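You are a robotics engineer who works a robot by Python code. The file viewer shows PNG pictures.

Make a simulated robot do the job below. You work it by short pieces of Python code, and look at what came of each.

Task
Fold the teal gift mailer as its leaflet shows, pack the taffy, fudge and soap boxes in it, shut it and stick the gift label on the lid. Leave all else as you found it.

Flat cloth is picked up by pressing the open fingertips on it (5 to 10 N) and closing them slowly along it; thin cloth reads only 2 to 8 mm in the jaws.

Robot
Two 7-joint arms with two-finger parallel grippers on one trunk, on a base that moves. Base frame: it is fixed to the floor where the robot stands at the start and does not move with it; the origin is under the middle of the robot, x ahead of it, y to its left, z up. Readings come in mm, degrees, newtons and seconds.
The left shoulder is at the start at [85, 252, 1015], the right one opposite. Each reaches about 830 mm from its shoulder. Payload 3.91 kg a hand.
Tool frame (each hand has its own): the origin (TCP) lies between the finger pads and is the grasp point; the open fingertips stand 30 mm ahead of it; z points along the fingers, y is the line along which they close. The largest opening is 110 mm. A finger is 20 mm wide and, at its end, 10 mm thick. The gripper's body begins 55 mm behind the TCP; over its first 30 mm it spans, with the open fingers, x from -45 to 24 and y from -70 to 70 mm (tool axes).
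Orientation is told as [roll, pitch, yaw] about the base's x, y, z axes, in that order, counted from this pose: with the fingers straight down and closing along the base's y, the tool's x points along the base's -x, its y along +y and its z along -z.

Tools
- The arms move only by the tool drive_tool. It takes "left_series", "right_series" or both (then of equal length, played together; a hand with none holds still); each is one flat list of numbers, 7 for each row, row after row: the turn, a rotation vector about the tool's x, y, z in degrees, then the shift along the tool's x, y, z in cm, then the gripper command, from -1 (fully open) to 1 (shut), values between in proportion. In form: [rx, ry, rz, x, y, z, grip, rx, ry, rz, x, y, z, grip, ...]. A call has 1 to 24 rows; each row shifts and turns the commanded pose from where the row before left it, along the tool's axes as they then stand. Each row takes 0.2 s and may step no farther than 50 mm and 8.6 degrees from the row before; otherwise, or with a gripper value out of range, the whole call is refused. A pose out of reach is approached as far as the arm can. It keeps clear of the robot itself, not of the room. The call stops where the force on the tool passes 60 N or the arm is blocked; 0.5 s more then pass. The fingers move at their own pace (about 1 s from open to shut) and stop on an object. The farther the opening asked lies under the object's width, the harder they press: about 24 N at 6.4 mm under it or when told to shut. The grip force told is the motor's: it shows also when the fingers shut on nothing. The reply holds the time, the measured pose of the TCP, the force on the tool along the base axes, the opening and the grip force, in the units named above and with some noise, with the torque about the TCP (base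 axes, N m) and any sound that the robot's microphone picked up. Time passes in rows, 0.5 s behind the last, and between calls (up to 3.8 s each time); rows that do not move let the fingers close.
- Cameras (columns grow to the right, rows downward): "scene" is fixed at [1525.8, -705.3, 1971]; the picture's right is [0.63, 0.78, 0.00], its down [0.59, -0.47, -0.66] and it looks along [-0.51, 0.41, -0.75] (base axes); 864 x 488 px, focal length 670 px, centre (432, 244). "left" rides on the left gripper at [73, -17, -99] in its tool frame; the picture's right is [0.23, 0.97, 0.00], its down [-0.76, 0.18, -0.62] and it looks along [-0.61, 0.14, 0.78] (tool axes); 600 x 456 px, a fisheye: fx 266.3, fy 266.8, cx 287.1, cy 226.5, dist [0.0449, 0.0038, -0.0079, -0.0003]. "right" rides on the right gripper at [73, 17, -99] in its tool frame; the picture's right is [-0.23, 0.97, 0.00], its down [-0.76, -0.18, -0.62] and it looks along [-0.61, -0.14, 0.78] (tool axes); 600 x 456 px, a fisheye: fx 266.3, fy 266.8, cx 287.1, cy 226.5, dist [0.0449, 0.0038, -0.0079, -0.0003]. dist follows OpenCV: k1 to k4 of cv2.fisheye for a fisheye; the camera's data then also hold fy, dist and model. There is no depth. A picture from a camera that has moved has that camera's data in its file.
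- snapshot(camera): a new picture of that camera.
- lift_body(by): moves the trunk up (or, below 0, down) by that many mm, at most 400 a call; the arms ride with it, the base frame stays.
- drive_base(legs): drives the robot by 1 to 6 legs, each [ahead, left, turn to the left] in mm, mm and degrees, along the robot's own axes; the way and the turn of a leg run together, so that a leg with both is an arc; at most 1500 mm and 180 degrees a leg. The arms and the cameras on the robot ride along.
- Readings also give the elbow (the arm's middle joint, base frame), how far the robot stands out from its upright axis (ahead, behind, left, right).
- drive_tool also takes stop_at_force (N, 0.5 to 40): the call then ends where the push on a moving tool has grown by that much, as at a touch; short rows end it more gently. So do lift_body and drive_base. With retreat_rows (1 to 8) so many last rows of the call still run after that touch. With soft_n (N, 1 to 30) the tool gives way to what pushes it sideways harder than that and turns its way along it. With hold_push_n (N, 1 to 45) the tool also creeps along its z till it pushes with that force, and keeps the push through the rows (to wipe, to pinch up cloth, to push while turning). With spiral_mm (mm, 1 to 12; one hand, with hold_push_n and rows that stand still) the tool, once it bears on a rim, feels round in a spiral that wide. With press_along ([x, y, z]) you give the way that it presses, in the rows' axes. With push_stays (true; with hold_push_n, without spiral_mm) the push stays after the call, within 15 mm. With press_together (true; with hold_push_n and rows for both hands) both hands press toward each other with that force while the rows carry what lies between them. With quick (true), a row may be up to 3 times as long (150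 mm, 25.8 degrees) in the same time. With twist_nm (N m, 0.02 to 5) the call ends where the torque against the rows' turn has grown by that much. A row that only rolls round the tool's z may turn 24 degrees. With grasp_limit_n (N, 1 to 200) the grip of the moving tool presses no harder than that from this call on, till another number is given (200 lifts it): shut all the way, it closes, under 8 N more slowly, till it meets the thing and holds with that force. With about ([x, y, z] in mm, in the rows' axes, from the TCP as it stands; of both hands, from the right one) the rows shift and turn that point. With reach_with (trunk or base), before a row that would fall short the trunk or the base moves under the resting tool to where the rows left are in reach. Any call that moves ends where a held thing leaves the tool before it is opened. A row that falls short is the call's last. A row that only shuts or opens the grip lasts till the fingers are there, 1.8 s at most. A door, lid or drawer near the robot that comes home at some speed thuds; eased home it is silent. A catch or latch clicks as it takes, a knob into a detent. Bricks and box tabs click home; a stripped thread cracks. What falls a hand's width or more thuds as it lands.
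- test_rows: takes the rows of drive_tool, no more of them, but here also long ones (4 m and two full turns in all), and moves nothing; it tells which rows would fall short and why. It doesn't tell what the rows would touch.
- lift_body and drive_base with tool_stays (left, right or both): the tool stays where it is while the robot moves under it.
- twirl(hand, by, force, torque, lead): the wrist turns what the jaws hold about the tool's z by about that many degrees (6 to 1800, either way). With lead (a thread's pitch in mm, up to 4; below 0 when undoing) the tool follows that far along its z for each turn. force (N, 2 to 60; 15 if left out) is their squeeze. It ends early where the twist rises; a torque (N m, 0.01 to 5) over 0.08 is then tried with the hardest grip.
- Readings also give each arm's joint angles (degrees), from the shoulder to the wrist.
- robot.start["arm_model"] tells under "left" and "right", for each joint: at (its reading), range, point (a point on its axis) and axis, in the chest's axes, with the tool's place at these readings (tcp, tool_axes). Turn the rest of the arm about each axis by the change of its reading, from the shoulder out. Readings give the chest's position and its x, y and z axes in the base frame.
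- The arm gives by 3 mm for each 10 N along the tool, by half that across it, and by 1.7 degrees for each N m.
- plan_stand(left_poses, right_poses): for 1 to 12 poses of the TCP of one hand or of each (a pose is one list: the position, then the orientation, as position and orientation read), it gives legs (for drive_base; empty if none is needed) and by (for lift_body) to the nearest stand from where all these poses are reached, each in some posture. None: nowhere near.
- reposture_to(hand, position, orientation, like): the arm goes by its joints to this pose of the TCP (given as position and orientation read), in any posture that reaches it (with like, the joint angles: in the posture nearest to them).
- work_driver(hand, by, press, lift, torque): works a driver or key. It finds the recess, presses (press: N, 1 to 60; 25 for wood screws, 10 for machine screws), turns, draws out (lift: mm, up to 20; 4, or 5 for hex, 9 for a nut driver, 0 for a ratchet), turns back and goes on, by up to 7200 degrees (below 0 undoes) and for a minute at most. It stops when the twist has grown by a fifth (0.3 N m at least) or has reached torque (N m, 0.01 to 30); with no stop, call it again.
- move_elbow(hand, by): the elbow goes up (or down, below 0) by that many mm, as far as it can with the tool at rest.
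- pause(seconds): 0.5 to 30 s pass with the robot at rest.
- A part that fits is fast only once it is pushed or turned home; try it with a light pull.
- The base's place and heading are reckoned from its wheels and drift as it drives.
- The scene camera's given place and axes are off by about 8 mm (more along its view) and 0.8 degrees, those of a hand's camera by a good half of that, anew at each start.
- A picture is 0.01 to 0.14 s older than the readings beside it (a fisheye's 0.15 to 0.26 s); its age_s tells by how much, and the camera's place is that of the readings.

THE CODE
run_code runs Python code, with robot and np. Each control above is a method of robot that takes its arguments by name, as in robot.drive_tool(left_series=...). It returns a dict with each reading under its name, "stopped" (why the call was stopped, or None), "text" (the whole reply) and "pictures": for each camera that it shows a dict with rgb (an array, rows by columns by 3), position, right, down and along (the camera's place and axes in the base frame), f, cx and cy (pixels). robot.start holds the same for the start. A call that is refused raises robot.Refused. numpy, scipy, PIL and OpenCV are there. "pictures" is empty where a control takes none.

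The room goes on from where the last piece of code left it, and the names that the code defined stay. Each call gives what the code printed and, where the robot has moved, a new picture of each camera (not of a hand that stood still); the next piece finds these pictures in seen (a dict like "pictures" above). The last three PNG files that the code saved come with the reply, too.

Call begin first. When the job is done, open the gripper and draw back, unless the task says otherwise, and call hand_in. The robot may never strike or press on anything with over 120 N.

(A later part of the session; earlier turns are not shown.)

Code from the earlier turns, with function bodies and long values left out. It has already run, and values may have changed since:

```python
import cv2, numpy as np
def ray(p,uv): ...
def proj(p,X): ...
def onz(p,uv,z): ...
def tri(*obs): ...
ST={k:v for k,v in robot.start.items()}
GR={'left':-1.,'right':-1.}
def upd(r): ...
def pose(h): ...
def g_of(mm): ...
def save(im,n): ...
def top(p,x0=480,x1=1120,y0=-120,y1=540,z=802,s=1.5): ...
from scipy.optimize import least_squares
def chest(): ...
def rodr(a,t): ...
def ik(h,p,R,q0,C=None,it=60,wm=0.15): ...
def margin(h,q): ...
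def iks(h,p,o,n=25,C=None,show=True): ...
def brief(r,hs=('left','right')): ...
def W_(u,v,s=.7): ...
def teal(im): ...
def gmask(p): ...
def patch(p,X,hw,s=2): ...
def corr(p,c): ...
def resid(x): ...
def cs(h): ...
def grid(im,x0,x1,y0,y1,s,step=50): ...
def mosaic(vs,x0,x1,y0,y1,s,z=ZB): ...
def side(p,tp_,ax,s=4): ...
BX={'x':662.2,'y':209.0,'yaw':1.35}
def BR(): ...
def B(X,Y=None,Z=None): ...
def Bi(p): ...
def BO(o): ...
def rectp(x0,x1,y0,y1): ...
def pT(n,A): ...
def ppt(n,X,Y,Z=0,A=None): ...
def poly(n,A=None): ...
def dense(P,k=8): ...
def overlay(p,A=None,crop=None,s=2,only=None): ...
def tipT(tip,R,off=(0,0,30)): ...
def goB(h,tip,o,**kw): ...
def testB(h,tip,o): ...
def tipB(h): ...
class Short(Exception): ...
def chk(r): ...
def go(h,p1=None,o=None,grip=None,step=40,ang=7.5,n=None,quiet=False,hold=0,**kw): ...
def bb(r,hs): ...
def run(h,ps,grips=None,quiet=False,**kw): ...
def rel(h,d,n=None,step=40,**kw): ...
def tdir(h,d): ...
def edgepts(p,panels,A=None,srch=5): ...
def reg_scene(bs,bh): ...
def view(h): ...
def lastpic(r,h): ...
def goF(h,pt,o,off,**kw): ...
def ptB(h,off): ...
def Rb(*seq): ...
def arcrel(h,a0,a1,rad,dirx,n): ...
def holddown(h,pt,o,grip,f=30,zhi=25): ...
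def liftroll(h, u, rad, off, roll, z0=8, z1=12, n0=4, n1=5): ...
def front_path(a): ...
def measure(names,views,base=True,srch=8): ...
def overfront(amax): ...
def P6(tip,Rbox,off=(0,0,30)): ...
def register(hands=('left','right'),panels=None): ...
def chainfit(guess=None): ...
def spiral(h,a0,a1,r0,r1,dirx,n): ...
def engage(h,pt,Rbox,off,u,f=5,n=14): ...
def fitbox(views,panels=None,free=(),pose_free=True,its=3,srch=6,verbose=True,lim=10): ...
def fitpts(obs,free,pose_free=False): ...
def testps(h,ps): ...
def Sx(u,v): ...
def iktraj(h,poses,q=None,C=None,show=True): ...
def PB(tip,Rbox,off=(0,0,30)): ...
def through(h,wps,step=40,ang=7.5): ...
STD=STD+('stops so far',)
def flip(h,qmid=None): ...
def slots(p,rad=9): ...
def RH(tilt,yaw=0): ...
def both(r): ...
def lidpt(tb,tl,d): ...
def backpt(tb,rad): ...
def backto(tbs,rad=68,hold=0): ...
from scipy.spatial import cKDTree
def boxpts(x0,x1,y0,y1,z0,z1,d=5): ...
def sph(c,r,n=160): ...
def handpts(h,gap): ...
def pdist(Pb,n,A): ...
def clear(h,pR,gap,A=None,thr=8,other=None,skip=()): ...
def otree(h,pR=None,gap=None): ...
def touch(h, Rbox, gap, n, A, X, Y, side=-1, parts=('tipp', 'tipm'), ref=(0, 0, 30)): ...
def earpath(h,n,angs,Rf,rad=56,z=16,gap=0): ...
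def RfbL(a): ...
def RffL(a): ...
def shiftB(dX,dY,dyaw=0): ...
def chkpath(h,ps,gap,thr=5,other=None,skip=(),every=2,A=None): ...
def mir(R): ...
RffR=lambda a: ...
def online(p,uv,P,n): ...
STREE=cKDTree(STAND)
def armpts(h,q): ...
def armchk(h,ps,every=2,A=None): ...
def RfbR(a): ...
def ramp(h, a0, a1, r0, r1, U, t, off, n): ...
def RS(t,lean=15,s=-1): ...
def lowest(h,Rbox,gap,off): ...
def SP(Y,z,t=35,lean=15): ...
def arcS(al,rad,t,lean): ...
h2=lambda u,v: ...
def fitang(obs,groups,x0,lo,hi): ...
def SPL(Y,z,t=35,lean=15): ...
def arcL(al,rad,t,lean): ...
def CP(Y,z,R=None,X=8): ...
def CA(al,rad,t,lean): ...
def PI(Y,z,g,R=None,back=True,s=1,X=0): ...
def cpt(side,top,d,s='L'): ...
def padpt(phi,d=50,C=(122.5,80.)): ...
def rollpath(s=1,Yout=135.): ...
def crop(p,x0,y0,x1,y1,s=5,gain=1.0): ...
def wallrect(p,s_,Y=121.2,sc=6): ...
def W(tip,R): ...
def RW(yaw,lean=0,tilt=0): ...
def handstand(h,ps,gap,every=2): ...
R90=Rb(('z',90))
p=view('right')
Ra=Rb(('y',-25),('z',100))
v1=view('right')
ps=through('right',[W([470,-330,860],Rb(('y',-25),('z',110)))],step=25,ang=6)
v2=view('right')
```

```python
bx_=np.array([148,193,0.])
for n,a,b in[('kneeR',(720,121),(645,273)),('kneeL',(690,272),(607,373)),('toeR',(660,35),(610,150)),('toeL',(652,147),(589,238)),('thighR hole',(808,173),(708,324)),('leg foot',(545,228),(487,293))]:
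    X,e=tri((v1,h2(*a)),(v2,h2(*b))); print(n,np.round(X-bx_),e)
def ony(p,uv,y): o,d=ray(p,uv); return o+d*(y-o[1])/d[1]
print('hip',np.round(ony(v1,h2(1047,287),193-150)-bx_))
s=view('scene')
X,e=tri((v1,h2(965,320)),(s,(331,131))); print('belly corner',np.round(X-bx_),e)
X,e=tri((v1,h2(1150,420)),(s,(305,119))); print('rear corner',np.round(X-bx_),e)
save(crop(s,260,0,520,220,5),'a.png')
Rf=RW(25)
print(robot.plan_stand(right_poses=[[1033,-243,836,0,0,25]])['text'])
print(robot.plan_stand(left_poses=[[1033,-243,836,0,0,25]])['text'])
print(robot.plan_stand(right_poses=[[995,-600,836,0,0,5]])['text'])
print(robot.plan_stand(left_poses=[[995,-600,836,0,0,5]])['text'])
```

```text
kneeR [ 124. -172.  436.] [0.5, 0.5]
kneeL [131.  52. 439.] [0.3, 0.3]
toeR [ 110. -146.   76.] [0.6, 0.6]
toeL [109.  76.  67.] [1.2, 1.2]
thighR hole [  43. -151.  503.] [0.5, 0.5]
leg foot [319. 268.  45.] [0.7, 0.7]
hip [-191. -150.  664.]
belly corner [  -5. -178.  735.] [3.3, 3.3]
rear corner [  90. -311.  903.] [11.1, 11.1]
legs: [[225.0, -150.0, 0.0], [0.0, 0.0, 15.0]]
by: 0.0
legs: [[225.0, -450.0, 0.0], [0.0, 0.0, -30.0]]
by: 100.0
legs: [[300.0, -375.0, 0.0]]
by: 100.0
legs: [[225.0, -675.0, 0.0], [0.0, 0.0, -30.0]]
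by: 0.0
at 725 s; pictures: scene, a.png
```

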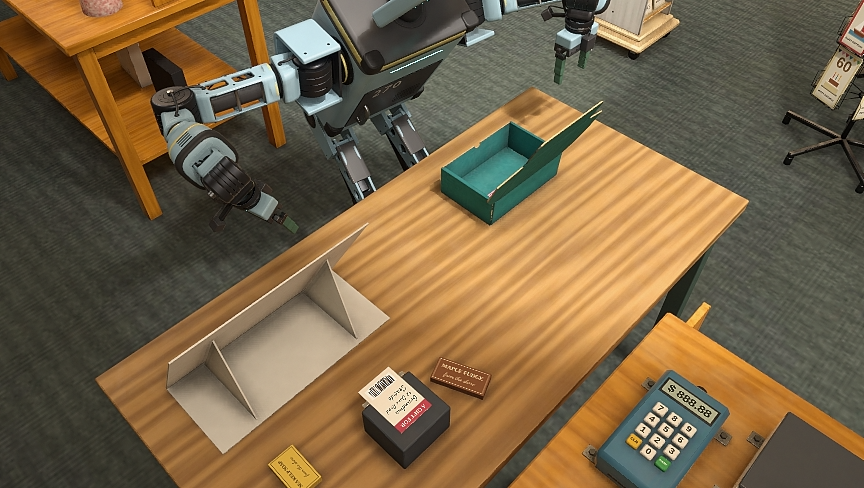

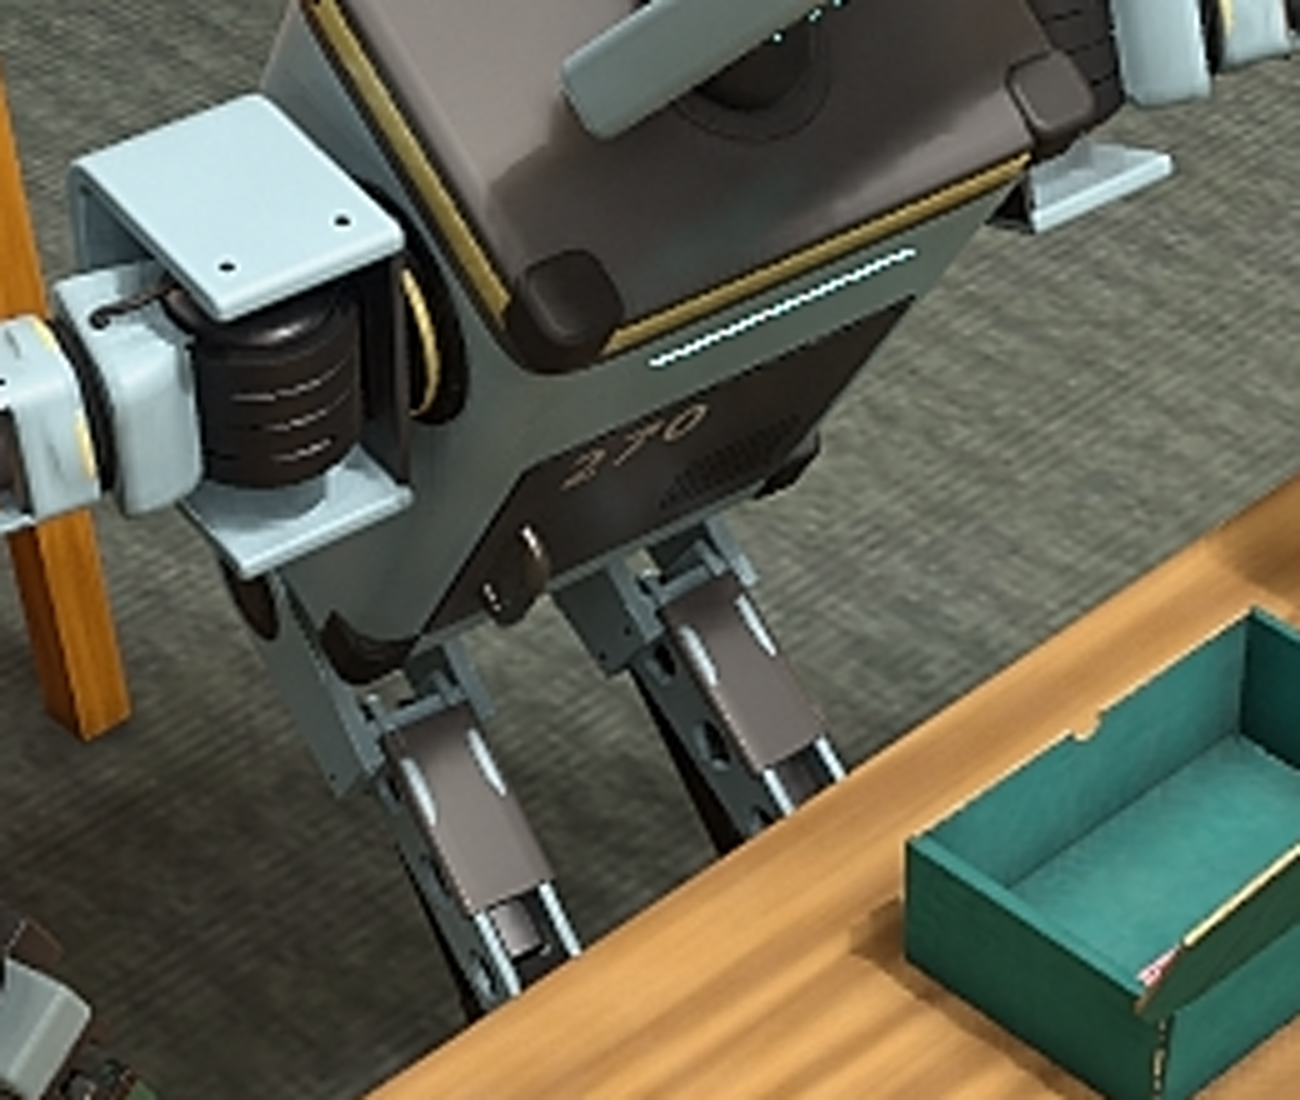

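```python
ps=through('right',[W([450,-350,950],RW(40,15)),W([480,-480,1080],RW(-55,25))],step=28,ang=7)
print(handstand('right',ps,110),armchk('right',ps),testps('right',ps))
run('right',ps); robot.pause(seconds=.6)
v3=view('right')
ps=through('right',[W([400,-560,1080],RW(-82,25))],step=28,ang=7)
print(handstand('right',ps,110),armchk('right',ps),testps('right',ps))
run('right',ps); robot.pause(seconds=.6)
v4=view('right')
save(crop(v3,0,0,600,330,2,1.3),'a.png'); save(crop(v4,0,0,600,330,2,1.3),'b.png')
a=grid(top(v3,-400,2000,-2400,-300,z=0,s=.33),-400,2000,-2400,-300,.33,200); b=grid(top(v4,-400,2000,-2400,-300,z=0,s=.33),-400,2000,-2400,-300,.33,200)
save(np.hstack([a,b]),'c.png')
```

```text
119 {'stand': 205, 'table': 175, 'box': 428, 'margin': 15} every row is in reach
t=730.7 | R tipB=[-251.3 -658.   282. ] o=[ -0.3 -25.2 -61.6] F=[0.2, 0.3, -0.2] M=[-0.01, -0.01, 0.0] gap=109.9 gf=0.0
258 {'stand': 377, 'table': 229, 'box': 451, 'margin': 18} every row is in reach
t=732.5 | R tipB=[-337.9 -729.4  278.2] o=[  0.6 -24.8 -88.8] F=[0.3, -0.3, -0.4] M=[-0.05, 0.02, 0.0] gap=109.9 gf=0.2
at 733 s; pictures: scene, right, a.png, b.png, c.png
```

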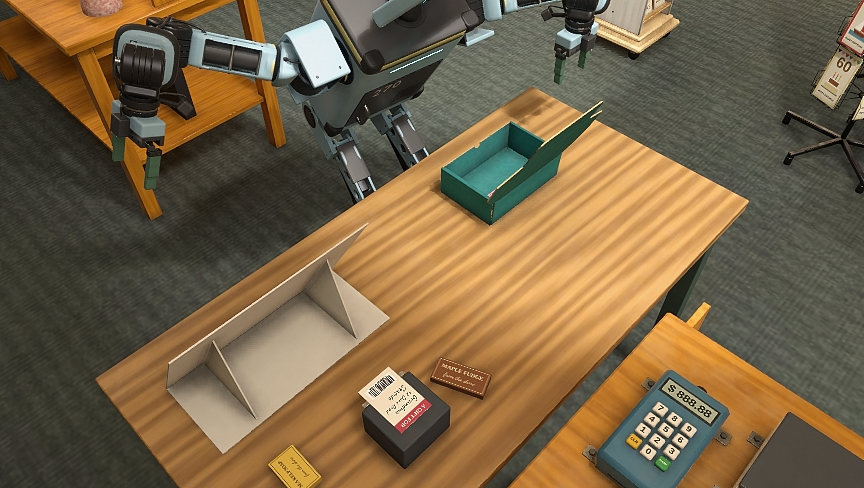

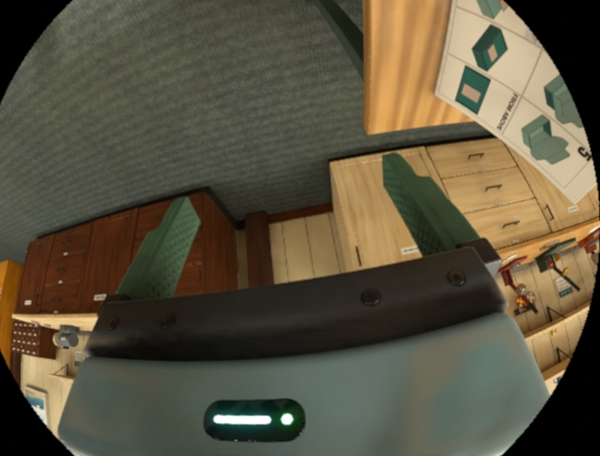

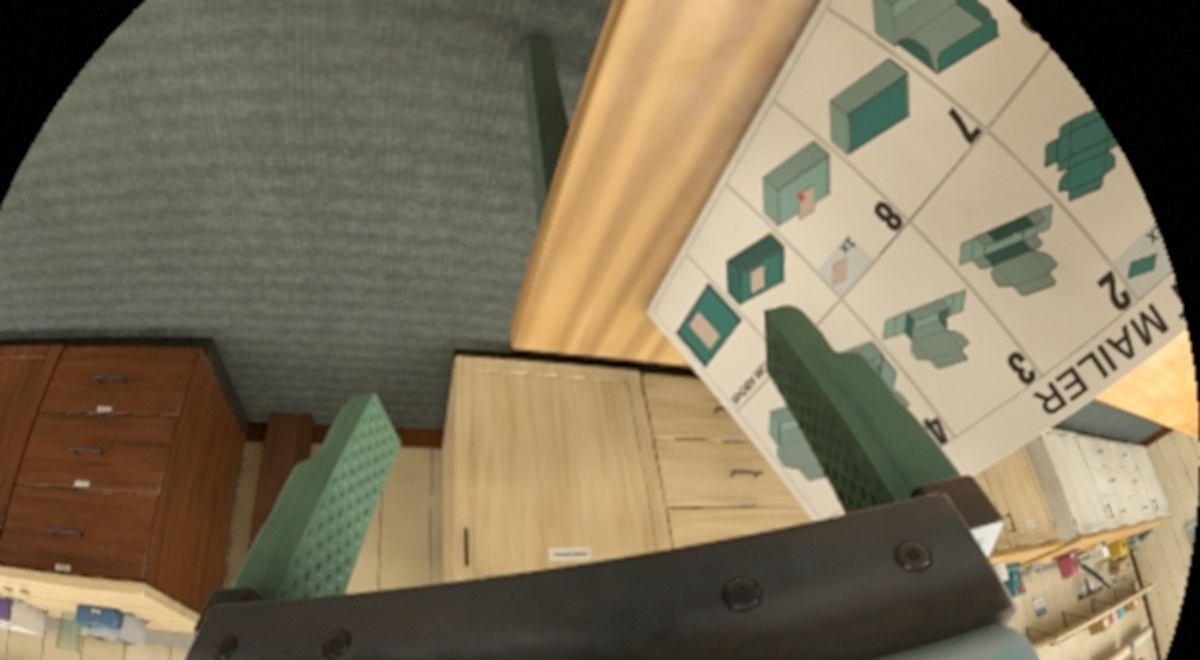

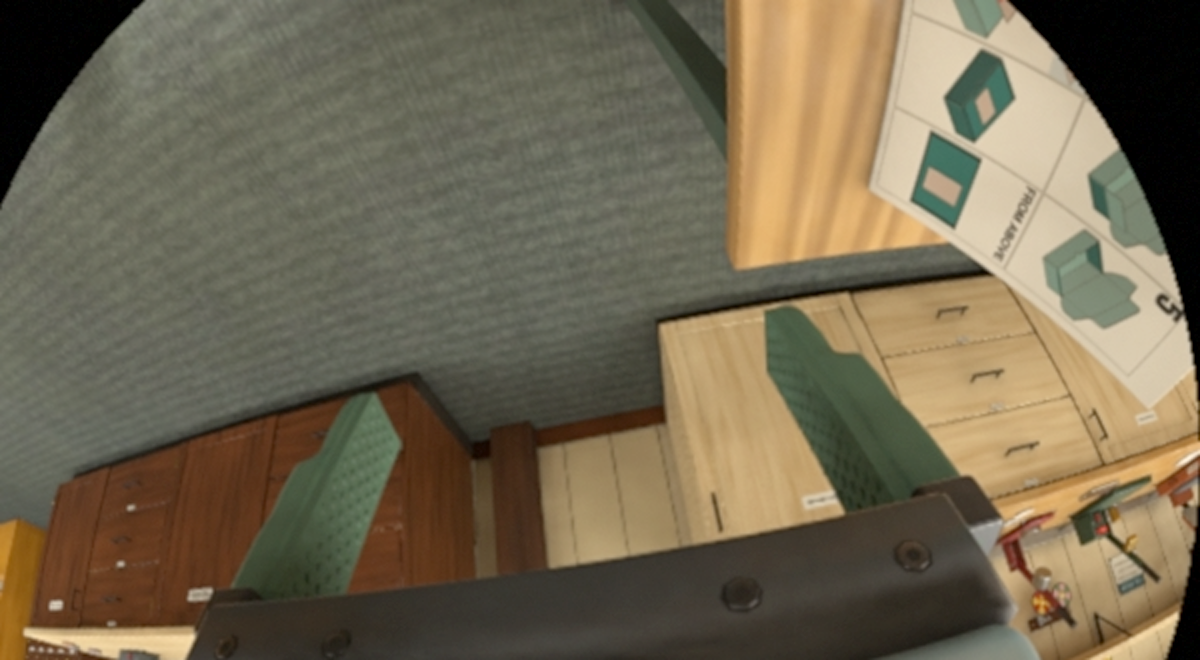

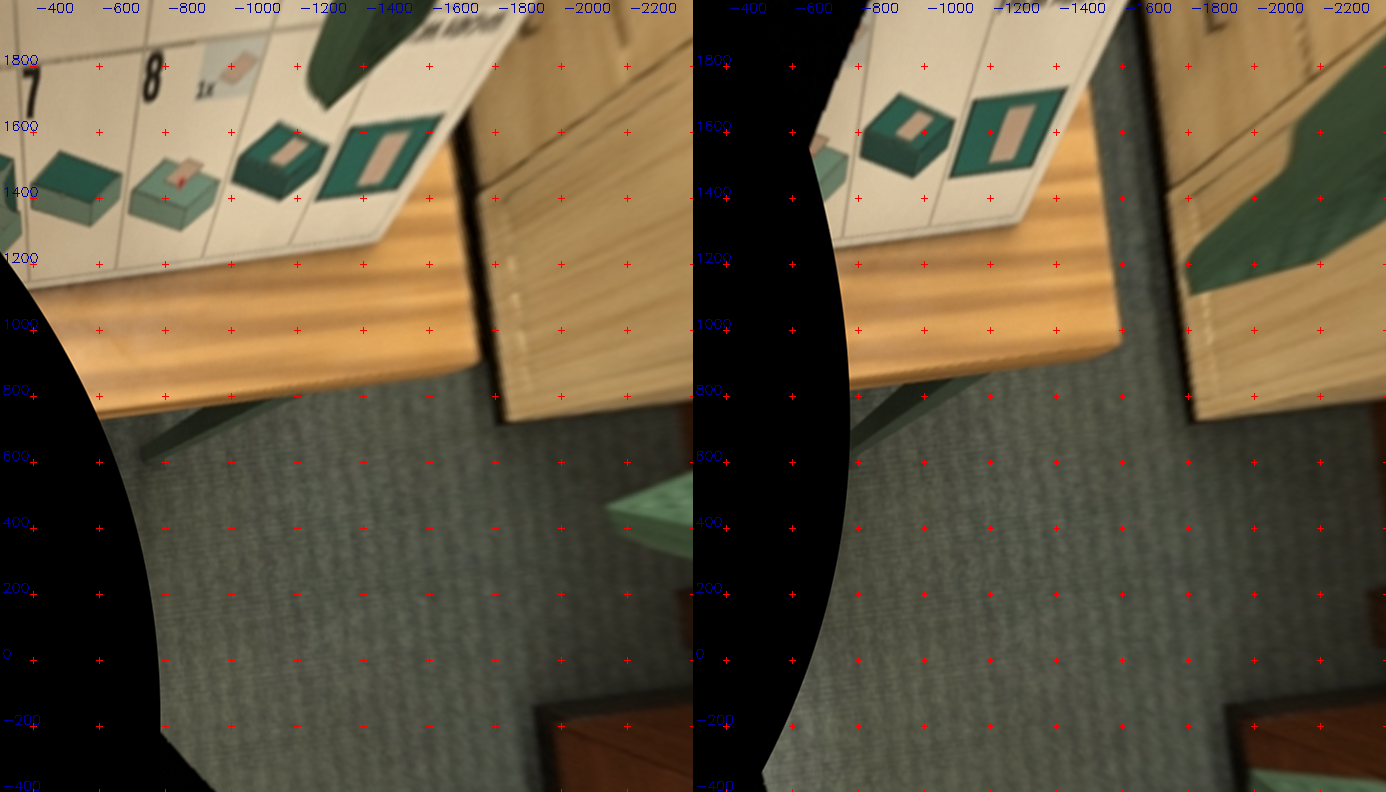

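```python
s=view('scene')
print('rear table legs',[np.round(onz(s,uv,0)) for uv in((156,219),(282,145))],'top corners',[np.round(onz(s,uv,780)) for uv in((72,55),(235,5))])
def RP(): x,y,a=ST['robot x, y, heading']; return np.array([x,y,0.]),rodr([0,0,1],np.radians(a))
def WR(tip,R): o,Q=RP(); return W(o+Q@np.array(tip,float),Q@R)
def travel(h,z=1140):
    s_=1 if h=='left' else -1
    return WR([430,s_*260,z],RW(0,35))
for h,pre in(('left',[WR([440,270,1050],RW(0,20))]),('right',[])):
    ps=through(h,pre+[travel(h)],step=30,ang=7)
    print(h,handstand(h,ps,110),armchk(h,ps),testps(h,ps))
    run(h,ps)
print(ST['left_elbow'],ST['right_elbow'],ST['stands out'])
```

```text
rear table legs [array([-647., -422.,    0.]), array([-736.,  215.,    0.])] top corners [array([-641., -454.,  780.]), array([-603.,   99.,  780.])]
left 690 {'stand': 735, 'table': 196, 'box': 249, 'margin': 3} every row is in reach
t=734.7 | L tipB=[-47.7 254.6 340.1] o=[ -0.1 -34.8  -6.5] F=[-0.2, -0.1, -0.2] M=[0.0, 0.01, -0.02] gap=89.7 gf=0.0
right 232 {'stand': 383, 'table': 230, 'box': 412, 'margin': 18} every row is in reach
t=738.6 | R tipB=[-104.8 -261.9  340. ] o=[ -0.3 -34.8  -6.3] F=[-0.5, 0.1, 0.4] M=[-0.02, -0.01, 0.0] gap=109.9 gf=0.1
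[395.6, 701.2, 1150.2] [232.4, -277.6, 1268.4] [441.0, 319.0, 584.0, 549.0]
at 739 s; pictures: scene, right, left
```

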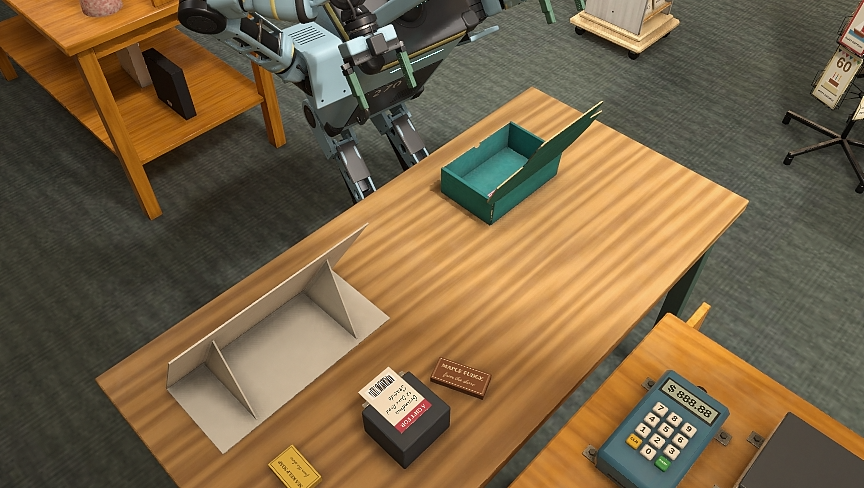

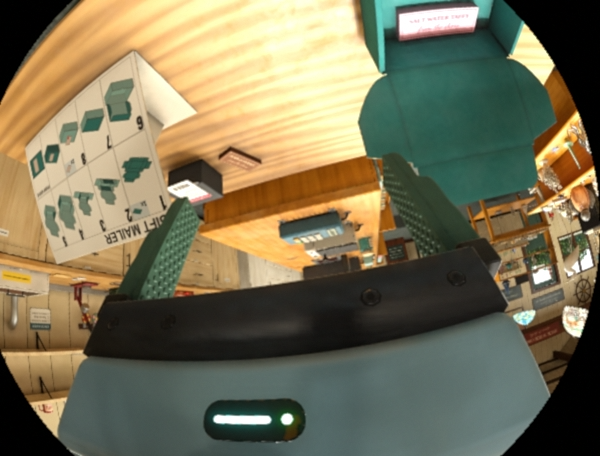

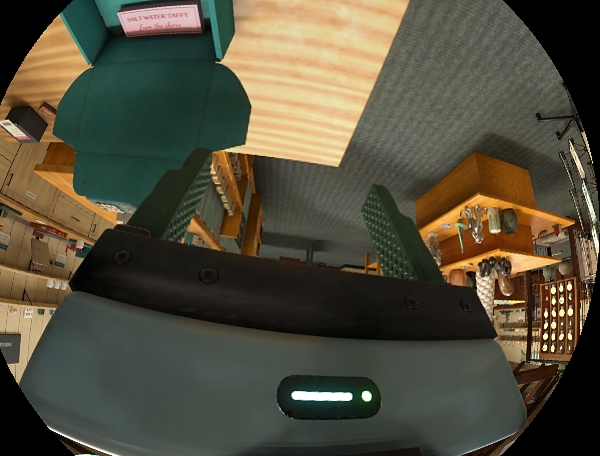

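```python
def drive(legs,**kw):
    r=upd(robot.drive_base(legs=legs,**kw)); print('base',r['robot x, y, heading'],'stopped',r['stopped'],[l for l in r['text'].split('\n') if not l.startswith(STD)],r['chest position']); return r
def goto(x,y,a=None):
    x0,y0,a0=ST['robot x, y, heading']; d=rodr([0,0,1],np.radians(-a0))@[x-x0,y-y0,0]
    legs=[[float(d[0]),float(d[1]),0.]]
    if a is not None and abs(a-a0)>.5: legs.append([0.,0.,float(a-a0)])
    return drive(legs)
goto(200,-480,-20); robot.pause(seconds=.6)
s=view('scene'); pl=view('left')
a=grid(top(pl,560,1160,-700,100,z=818,s=.9),560,1160,-700,100,.9,100); b=grid(top(s,560,1160,-700,100,z=818,s=.9),560,1160,-700,100,.9,100)
save(np.hstack([a,b]),'c.png')
```

```text
base [202.6, -477.6, -19.7] stopped None [] [265.8, -502.4, 1028.0]
at 747 s; pictures: scene, right, left, c.png
```

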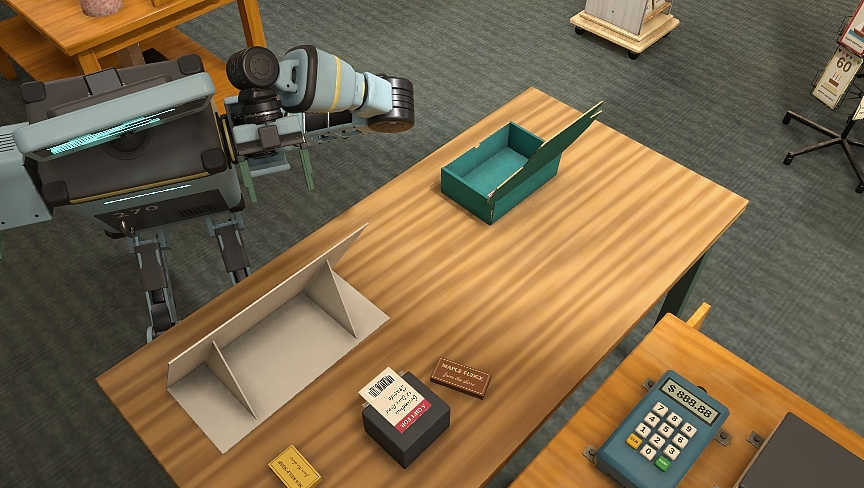

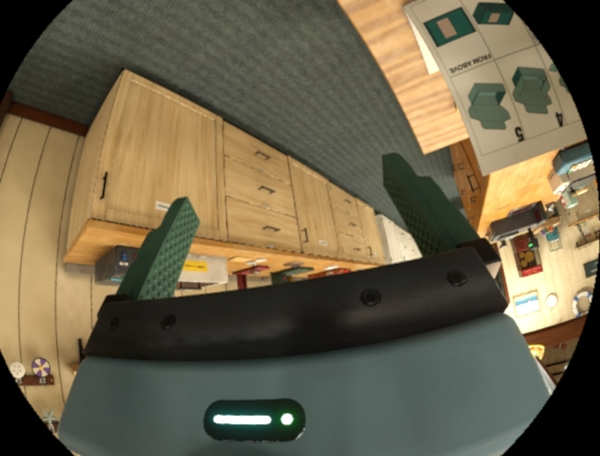

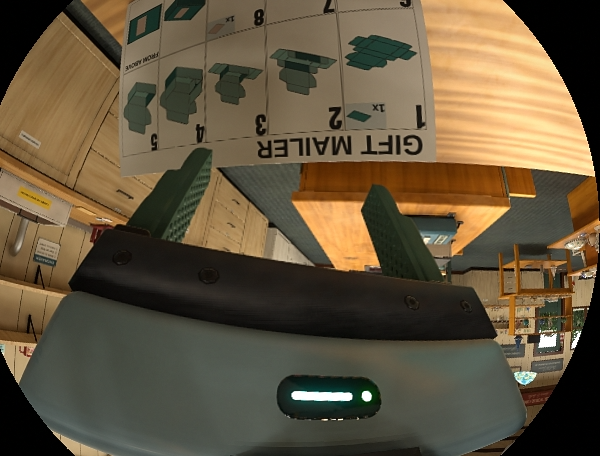

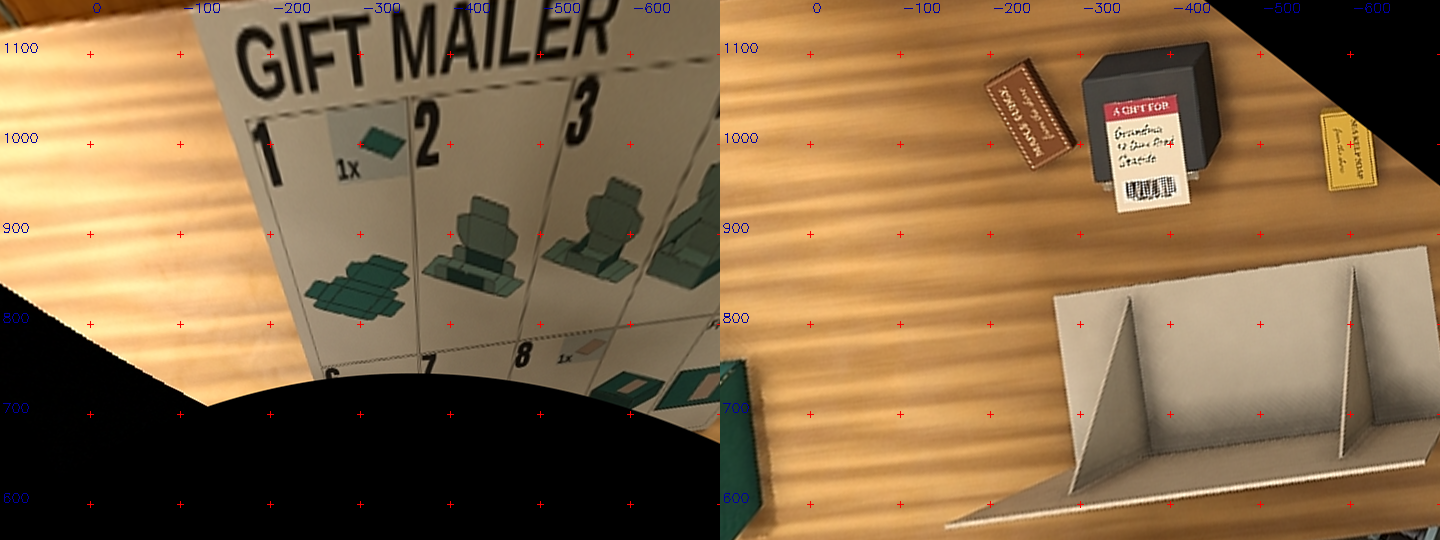

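```python
print(proj(pl,np.array([[778,-271,1064.],[840,-689,1070]])))
goto(320,-480); robot.pause(seconds=.6)
pl=view('left'); print(proj(pl,np.array([[778,-271,1064.],[840,-689,1070]])))
Rf=RW(28.5)
ps=through('left',[W([860,-200,1130],RW(0,30)),W([990,-190,1000],RW(20,12)),W([1025,-238,900],Rf)],step=28,ang=6)
ps2=ps+[W([1033,-244,z],Rf) for z in (870,840,805)]
print(handstand('left',ps2,76),armchk('left',ps2),testps('left',ps2))
save(crop(pl,0,0,600,330,2,1.3),'a.png')
```

```text
[[427.5 159.9]
 [116.3 182.1]]
base [320.3, -483.0, -19.7] stopped None [] [383.4, -503.4, 1028.8]
[[480.3  59.5]
 [ 62.2 141.2]]
67 {'stand': 89, 'table': 150, 'box': 64, 'margin': 0} left hand would fall short: row 6, 7 (row 6: joint 1, 6 at its end (1 is at the shoulder); short by 9.0 mm and 1.0 degrees; another posture of the arm reaches the last pose; with reach_with the robot looks for a place from which the rows are in reach)
at 749 s; pictures: scene, right, left, a.png
```

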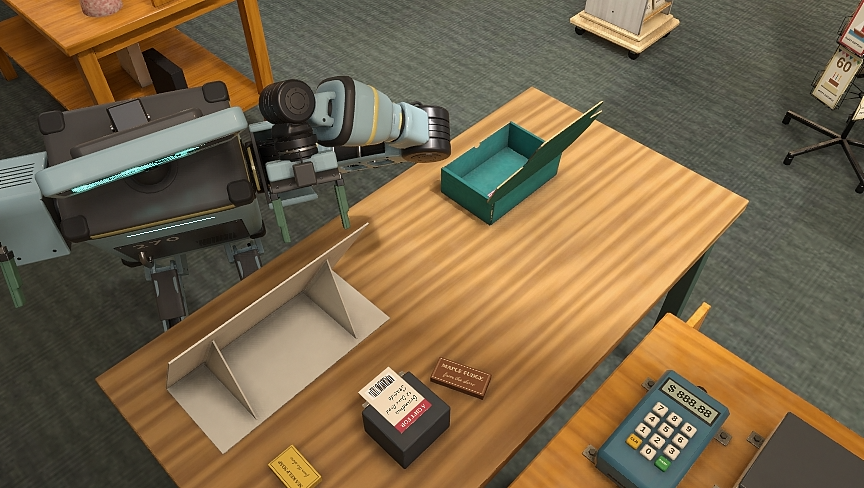

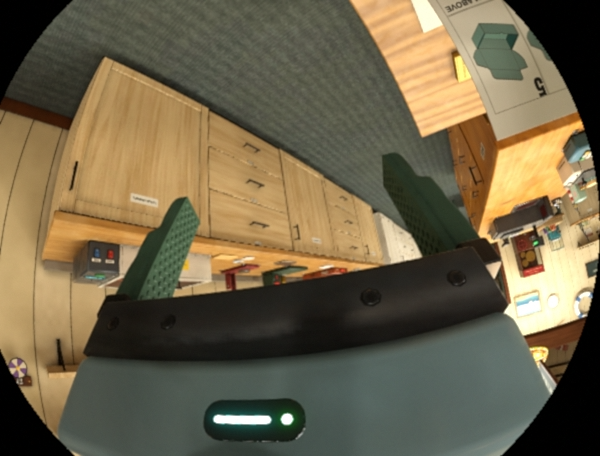

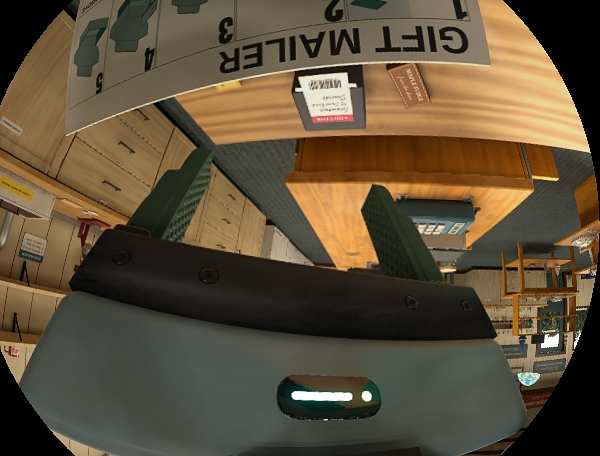

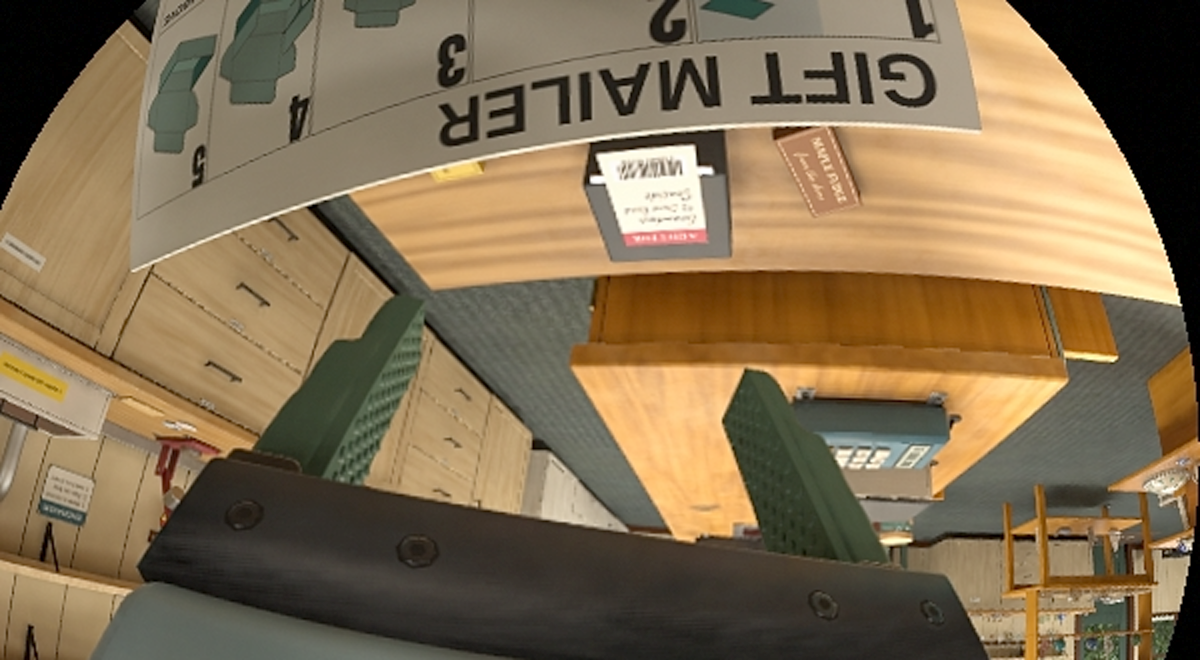

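```python
ps=through('left',[W([860,-300,1140],RW(-10,45)),W([900,-190,1110],RW(0,48)),W([1000,-180,990],RW(15,28)),W([1025,-235,900],RW(28.5,10))],step=28,ang=6)
ps2=ps+[W([1033,-244,z],RW(28.5,l)) for z,l in ((870,6),(840,3),(805,0))]
t_=testps('left',ps2); print(handstand('left',ps2,76),armchk('left',ps2),t_)
if 'every row' in t_:
    GR['left']=g_of(76)
    run('left',ps); robot.pause(seconds=.6); pl2=view('left'); print(ST['left_elbow'],ST['left_joint angles'])
    save(np.hstack([grid(top(v,940,1140,-340,-150,z=820,s=3.5),940,1140,-340,-150,3.5,20) for v in (pl2,pl)]),'b.png')
```

```text
53 {'stand': 81, 'table': 148, 'box': 54, 'margin': 3} every row is in reach
t=753.4 | L tipB=[ 319.5 -477.2  101.2] o=[ -0.1 -10.2  22.1] F=[0.0, 0.3, -0.2] M=[-0.02, -0.05, 0.01] gap=75.6 gf=0.0
[751.4, -75.0, 1043.0] [130.3, 61.4, -80.6, 83.8, -98.6, 100.9, -111.0]
at 754 s; pictures: scene, left, b.png
```

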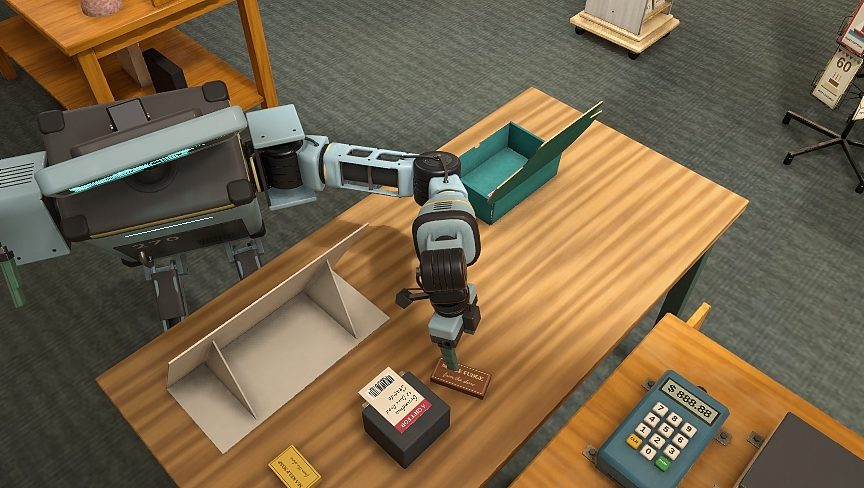

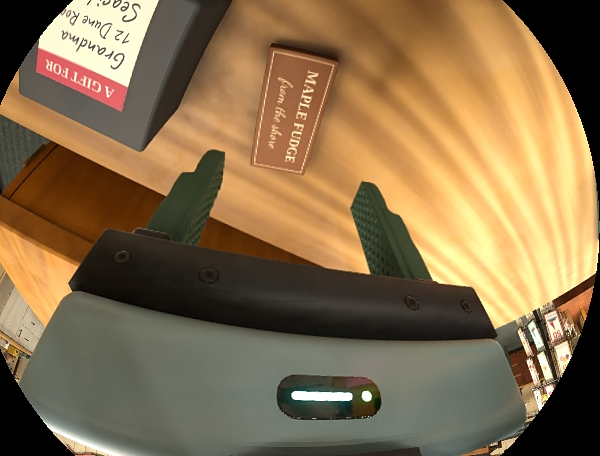

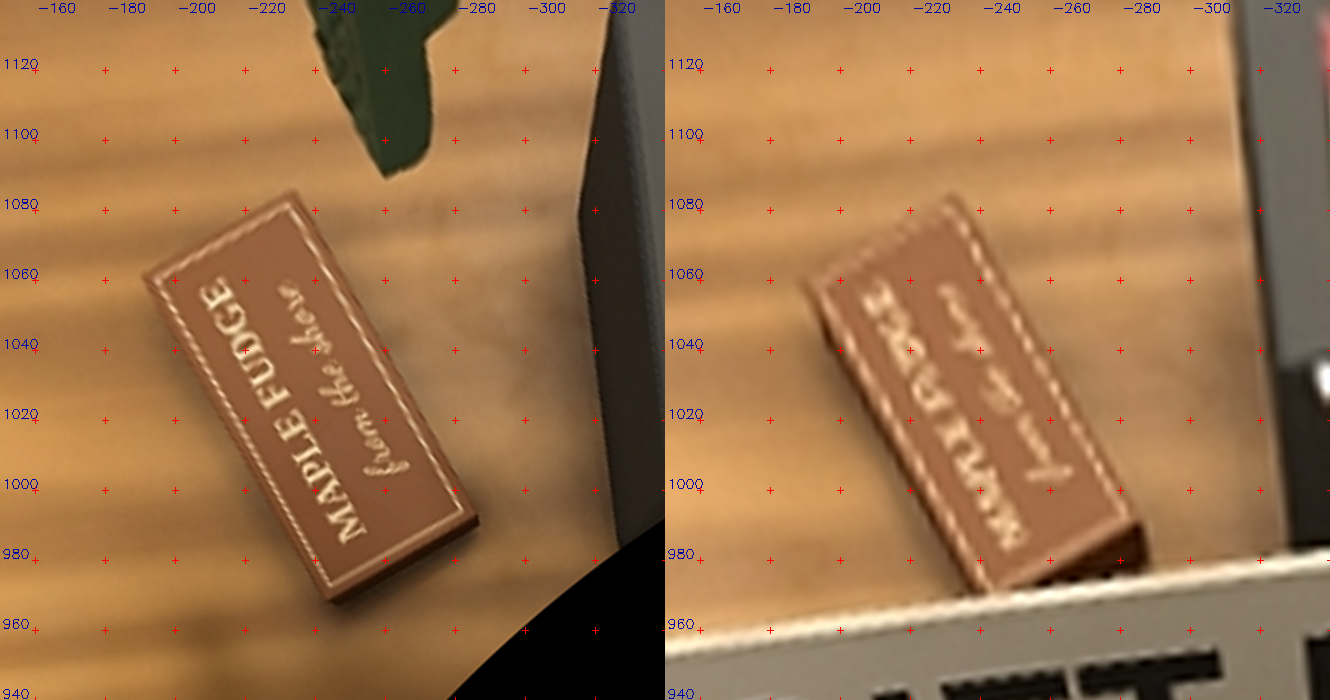

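```python
Rf=RW(29.2); GR['left']=g_of(68)
run('left',through('left',[W([1027.3,-238,845],Rf)],step=15),quiet=True)
r=run('left',through('left',[W([1027.3,-238,805],Rf)],step=5),stop_at_force=4)
if not r['stopped']:
    r=run('left',[pose('left')]*5,g_of(42))
    r=run('left',through('left',[W([1022,-230,850],Rf)],step=10))
    r1=upd(robot.pause(seconds=1.5)); print(r1.get('left_mean force'))
    pl3=view('left')
    ps=through('left',[W([1010,-200,920],RW(25,12)),W([1000,-170,1000],RW(15,28)),W([900,-170,1130],RW(0,48)),W([830,-280,1190],RW(-15,50))],step=28,ang=6)
    t_=testps('left',ps); print(handstand('left',ps,50),armchk('left',ps),t_)
    if 'every row' in t_: run('left',ps)
```

```text
t=757.3 | L tipB=[ 321.2 -482.     4.6] o=[ 0.1 -0.1 22.5] F=[0.2, 0.2, 0.4] M=[0.0, 0.05, 0.01] gap=67.6 gf=0.1
t=758.9 | L tipB=[ 321.7 -481.1    5.6] o=[-0.2  0.2 22.5] F=[1.1, 0.1, 0.7] M=[0.03, -0.05, 0.0] gap=51.3 gf=23.7
t=760.4 | L tipB=[ 316.9 -473.4   50.3] o=[-0.1 -0.1 22.9] F=[-0.2, 0.1, -0.4] M=[-0.03, 0.01, -0.02] gap=51.3 gf=23.1
[-0.25, 0.16, -1.26]
68 {'stand': 94, 'table': 167, 'box': 55, 'margin': 1} every row is in reach
t=765.9 | L tipB=[ 120.9 -501.6  390.7] o=[  0.6 -49.8 -21.6] F=[0.6, 0.5, -0.9] M=[0.03, 0.0, 0.02] gap=51.3 gf=23.7
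at 766 s; pictures: scene, left
```

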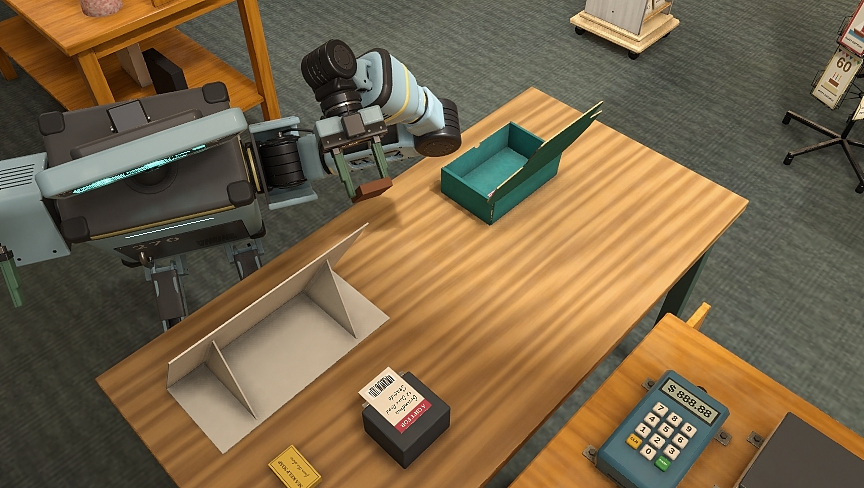

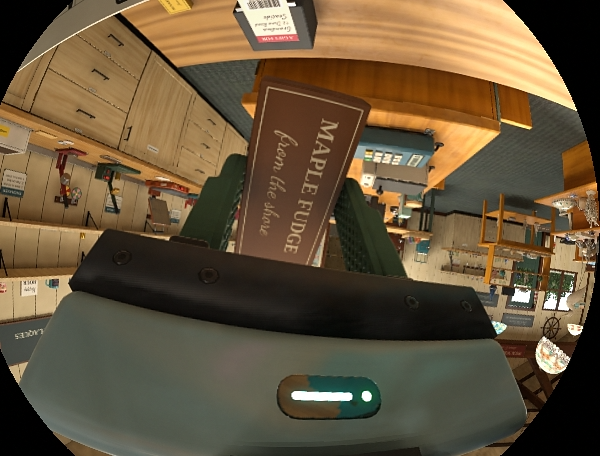

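```python
print(ST['left_elbow'],ST['right_elbow'],ST['stands out'])
r=goto(200,-500)
if not r['stopped']: r=goto(220,-1100)
if not r['stopped']: r=drive([[0,0,89.7]])
robot.pause(seconds=.6); pr=view('right'); print(ST['left_finger_gap'])
print(proj(pr,np.array([[580,-805,800.],[840,-689,1070],[688,-709,802],[615,-725,0]])))
save(crop(pr,0,0,600,330,2,1.3),'a.png')
```

```text
[687.1, -23.9, 1107.7] [241.4, -952.0, 1270.7] [440.0, 319.0, 629.0, 549.0]
base [196.8, -497.5, -19.7] stopped None [] [261.8, -521.7, 1026.4]
base [220.9, -1083.9, -18.9] stopped None [] [287.5, -1107.7, 1026.7]
base [225.2, -1085.4, 73.2] stopped None [] [242.4, -1018.2, 1027.3]
51.3
[[234.1 -71. ]
 [132.2 216.7]
 [210.2  20.1]
 [239.5 -86.2]]
at 778 s; pictures: scene, right, left, a.png
```

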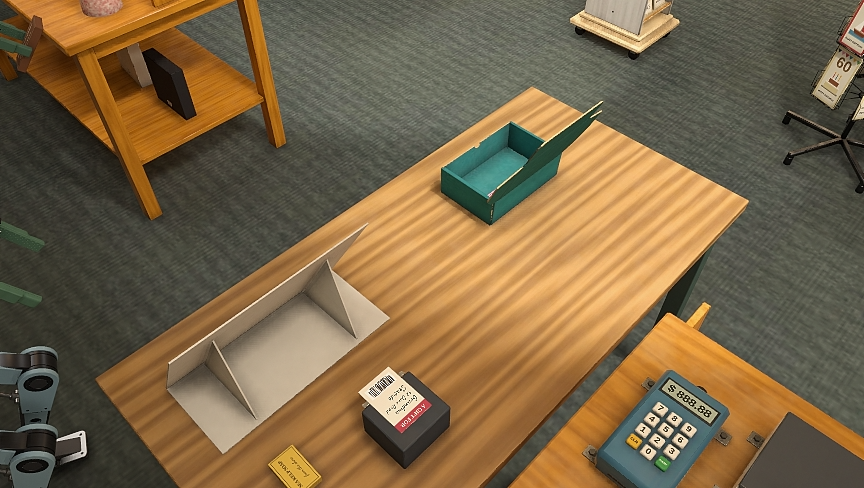

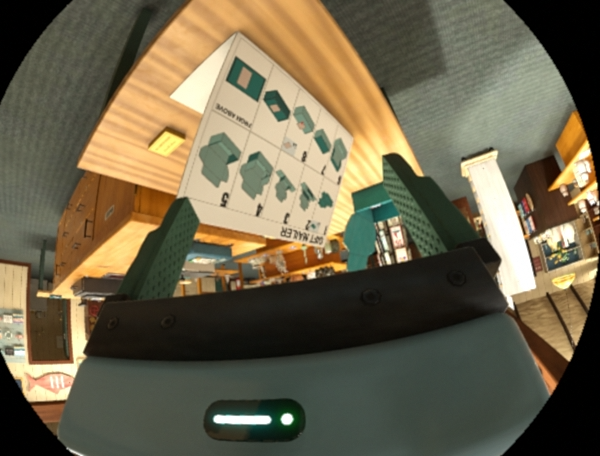

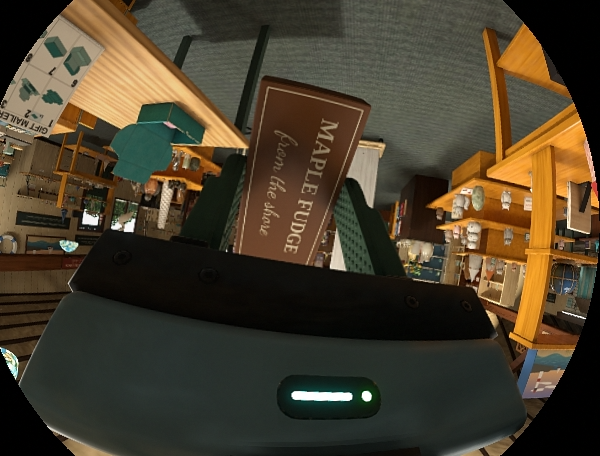

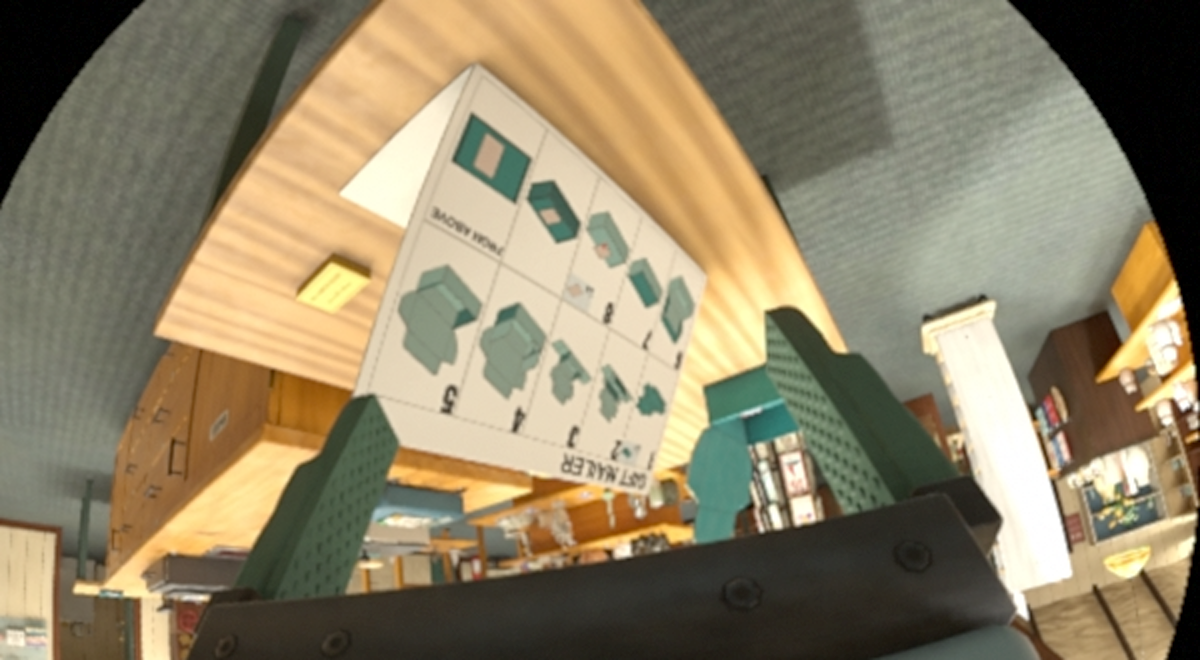

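```python
LM={'sBR':[688,-709,802.],'sBL':[632,-290,802.],'sTL':[778,-271,1064.],'sTR':[840,-689,1070.],'pRR':[878,-683,802.],'pRL':[823,-264,802.],'legR':[615,-725,0.],'legL':[467,461,0.],'soap':[995,-600,820.],'tNR':[580,-805,800.],'disp':[1040,-390,800.]}
LM={k:np.array(v) for k,v in LM.items()}
def applyT(dx,dy,a,c):
    global STREE
    Q=rodr([0,0,1],np.radians(a)); c=np.array([c[0],c[1],0.]); T=lambda P:(np.asarray(P,float)-c)@Q.T+c+[dx,dy,0]
    for k in LM: LM[k]=T(LM[k])
    STREE=cKDTree(T(STREE.data))
    b0=dict(BX); p=T([BX['x'],BX['y'],0]); BX.update(x=float(p[0]),y=float(p[1]),yaw=BX['yaw']+a); reg_scene(b0,BX)
def drift(obs,apply=True):
    P=np.array([LM[k] if isinstance(k,str) else k for k,v,uv in obs]); c=P.mean(0); c[2]=0
    def f(x):
        Q=rodr([0,0,1],np.radians(x[2])); W_=(P-c)@Q.T+c+[x[0],x[1],0]
        return np.ravel([proj(v,w)[0]-np.array(uv) for w,(k,v,uv) in zip(W_,obs)])
    s=least_squares(f,np.zeros(3),loss='soft_l1',f_scale=2); print('drift',s.x.round(1),'about',c.round(),'res',f(s.x).reshape(-1,2).round(1).tolist())
    if apply: applyT(*s.x,c)
drift([('sBR',pr,h2(477,65)),('sBL',pr,h2(707,274)),('pRR',pr,h2(340,194)),('sTL',pr,h2(648,492))])
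print({k:v.round().tolist() for k,v in LM.items()},BX)
print('far right corner',onz(pr,h2(155,333),800),'far leg',onz(pr,h2(297,15),0),'soap',onz(pr,h2(333,287),820))
```

```text
drift [-30.6  45.    2.4] about [ 744. -488.    0.] res [[-0.2, -1.0], [-0.0, 1.4], [-0.0, 0.5], [0.6, 1.5]]
{'sBR': [667.0, -666.0, 802.0], 'sBL': [593.0, -250.0, 802.0], 'sTL': [738.0, -225.0, 1064.0], 'sTR': [818.0, -640.0, 1070.0], 'pRR': [855.0, -632.0, 802.0], 'pRL': [783.0, -216.0, 802.0], 'legR': [594.0, -685.0, 0.0], 'legL': [397.0, 494.0, 0.0], 'soap': [969.0, -544.0, 820.0], 'tNR': [563.0, -767.0, 800.0], 'disp': [1005.0, -333.0, 800.0]} {'x': 593.7323001203325, 'y': 244.43540754751834, 'yaw': np.float64(8.918103225089517)}
far right corner [1229.7 -659.4  800. ] far leg [1147.8 -631.2    0. ] soap [ 956.3 -551.   820. ]
at 778 s; pictures: none, as the robot has not moved
```

```python
r=goto(660,-1030); robot.pause(seconds=.6); pr=view('right')
print({k:proj(pr,v)[0].round().tolist() for k,v in LM.items()})
save(crop(pr,0,0,600,330,2,1.3),'a.png')
```

```text
base [652.1, -1022.2, 73.7] stopped None [] [670.2, -961.8, 1027.7]
{'sBR': [487.0, -83.0], 'sBL': [503.0, 80.0], 'sTL': [496.0, 195.0], 'sTR': [529.0, 61.0], 'pRR': [378.0, -47.0], 'pRL': [437.0, 106.0], 'legR': [354.0, -134.0], 'legL': [440.0, 60.0], 'soap': [328.0, 30.0], 'tNR': [523.0, -122.0], 'disp': [343.0, 105.0]}
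at 782 s; pictures: scene, right, left, a.png
```

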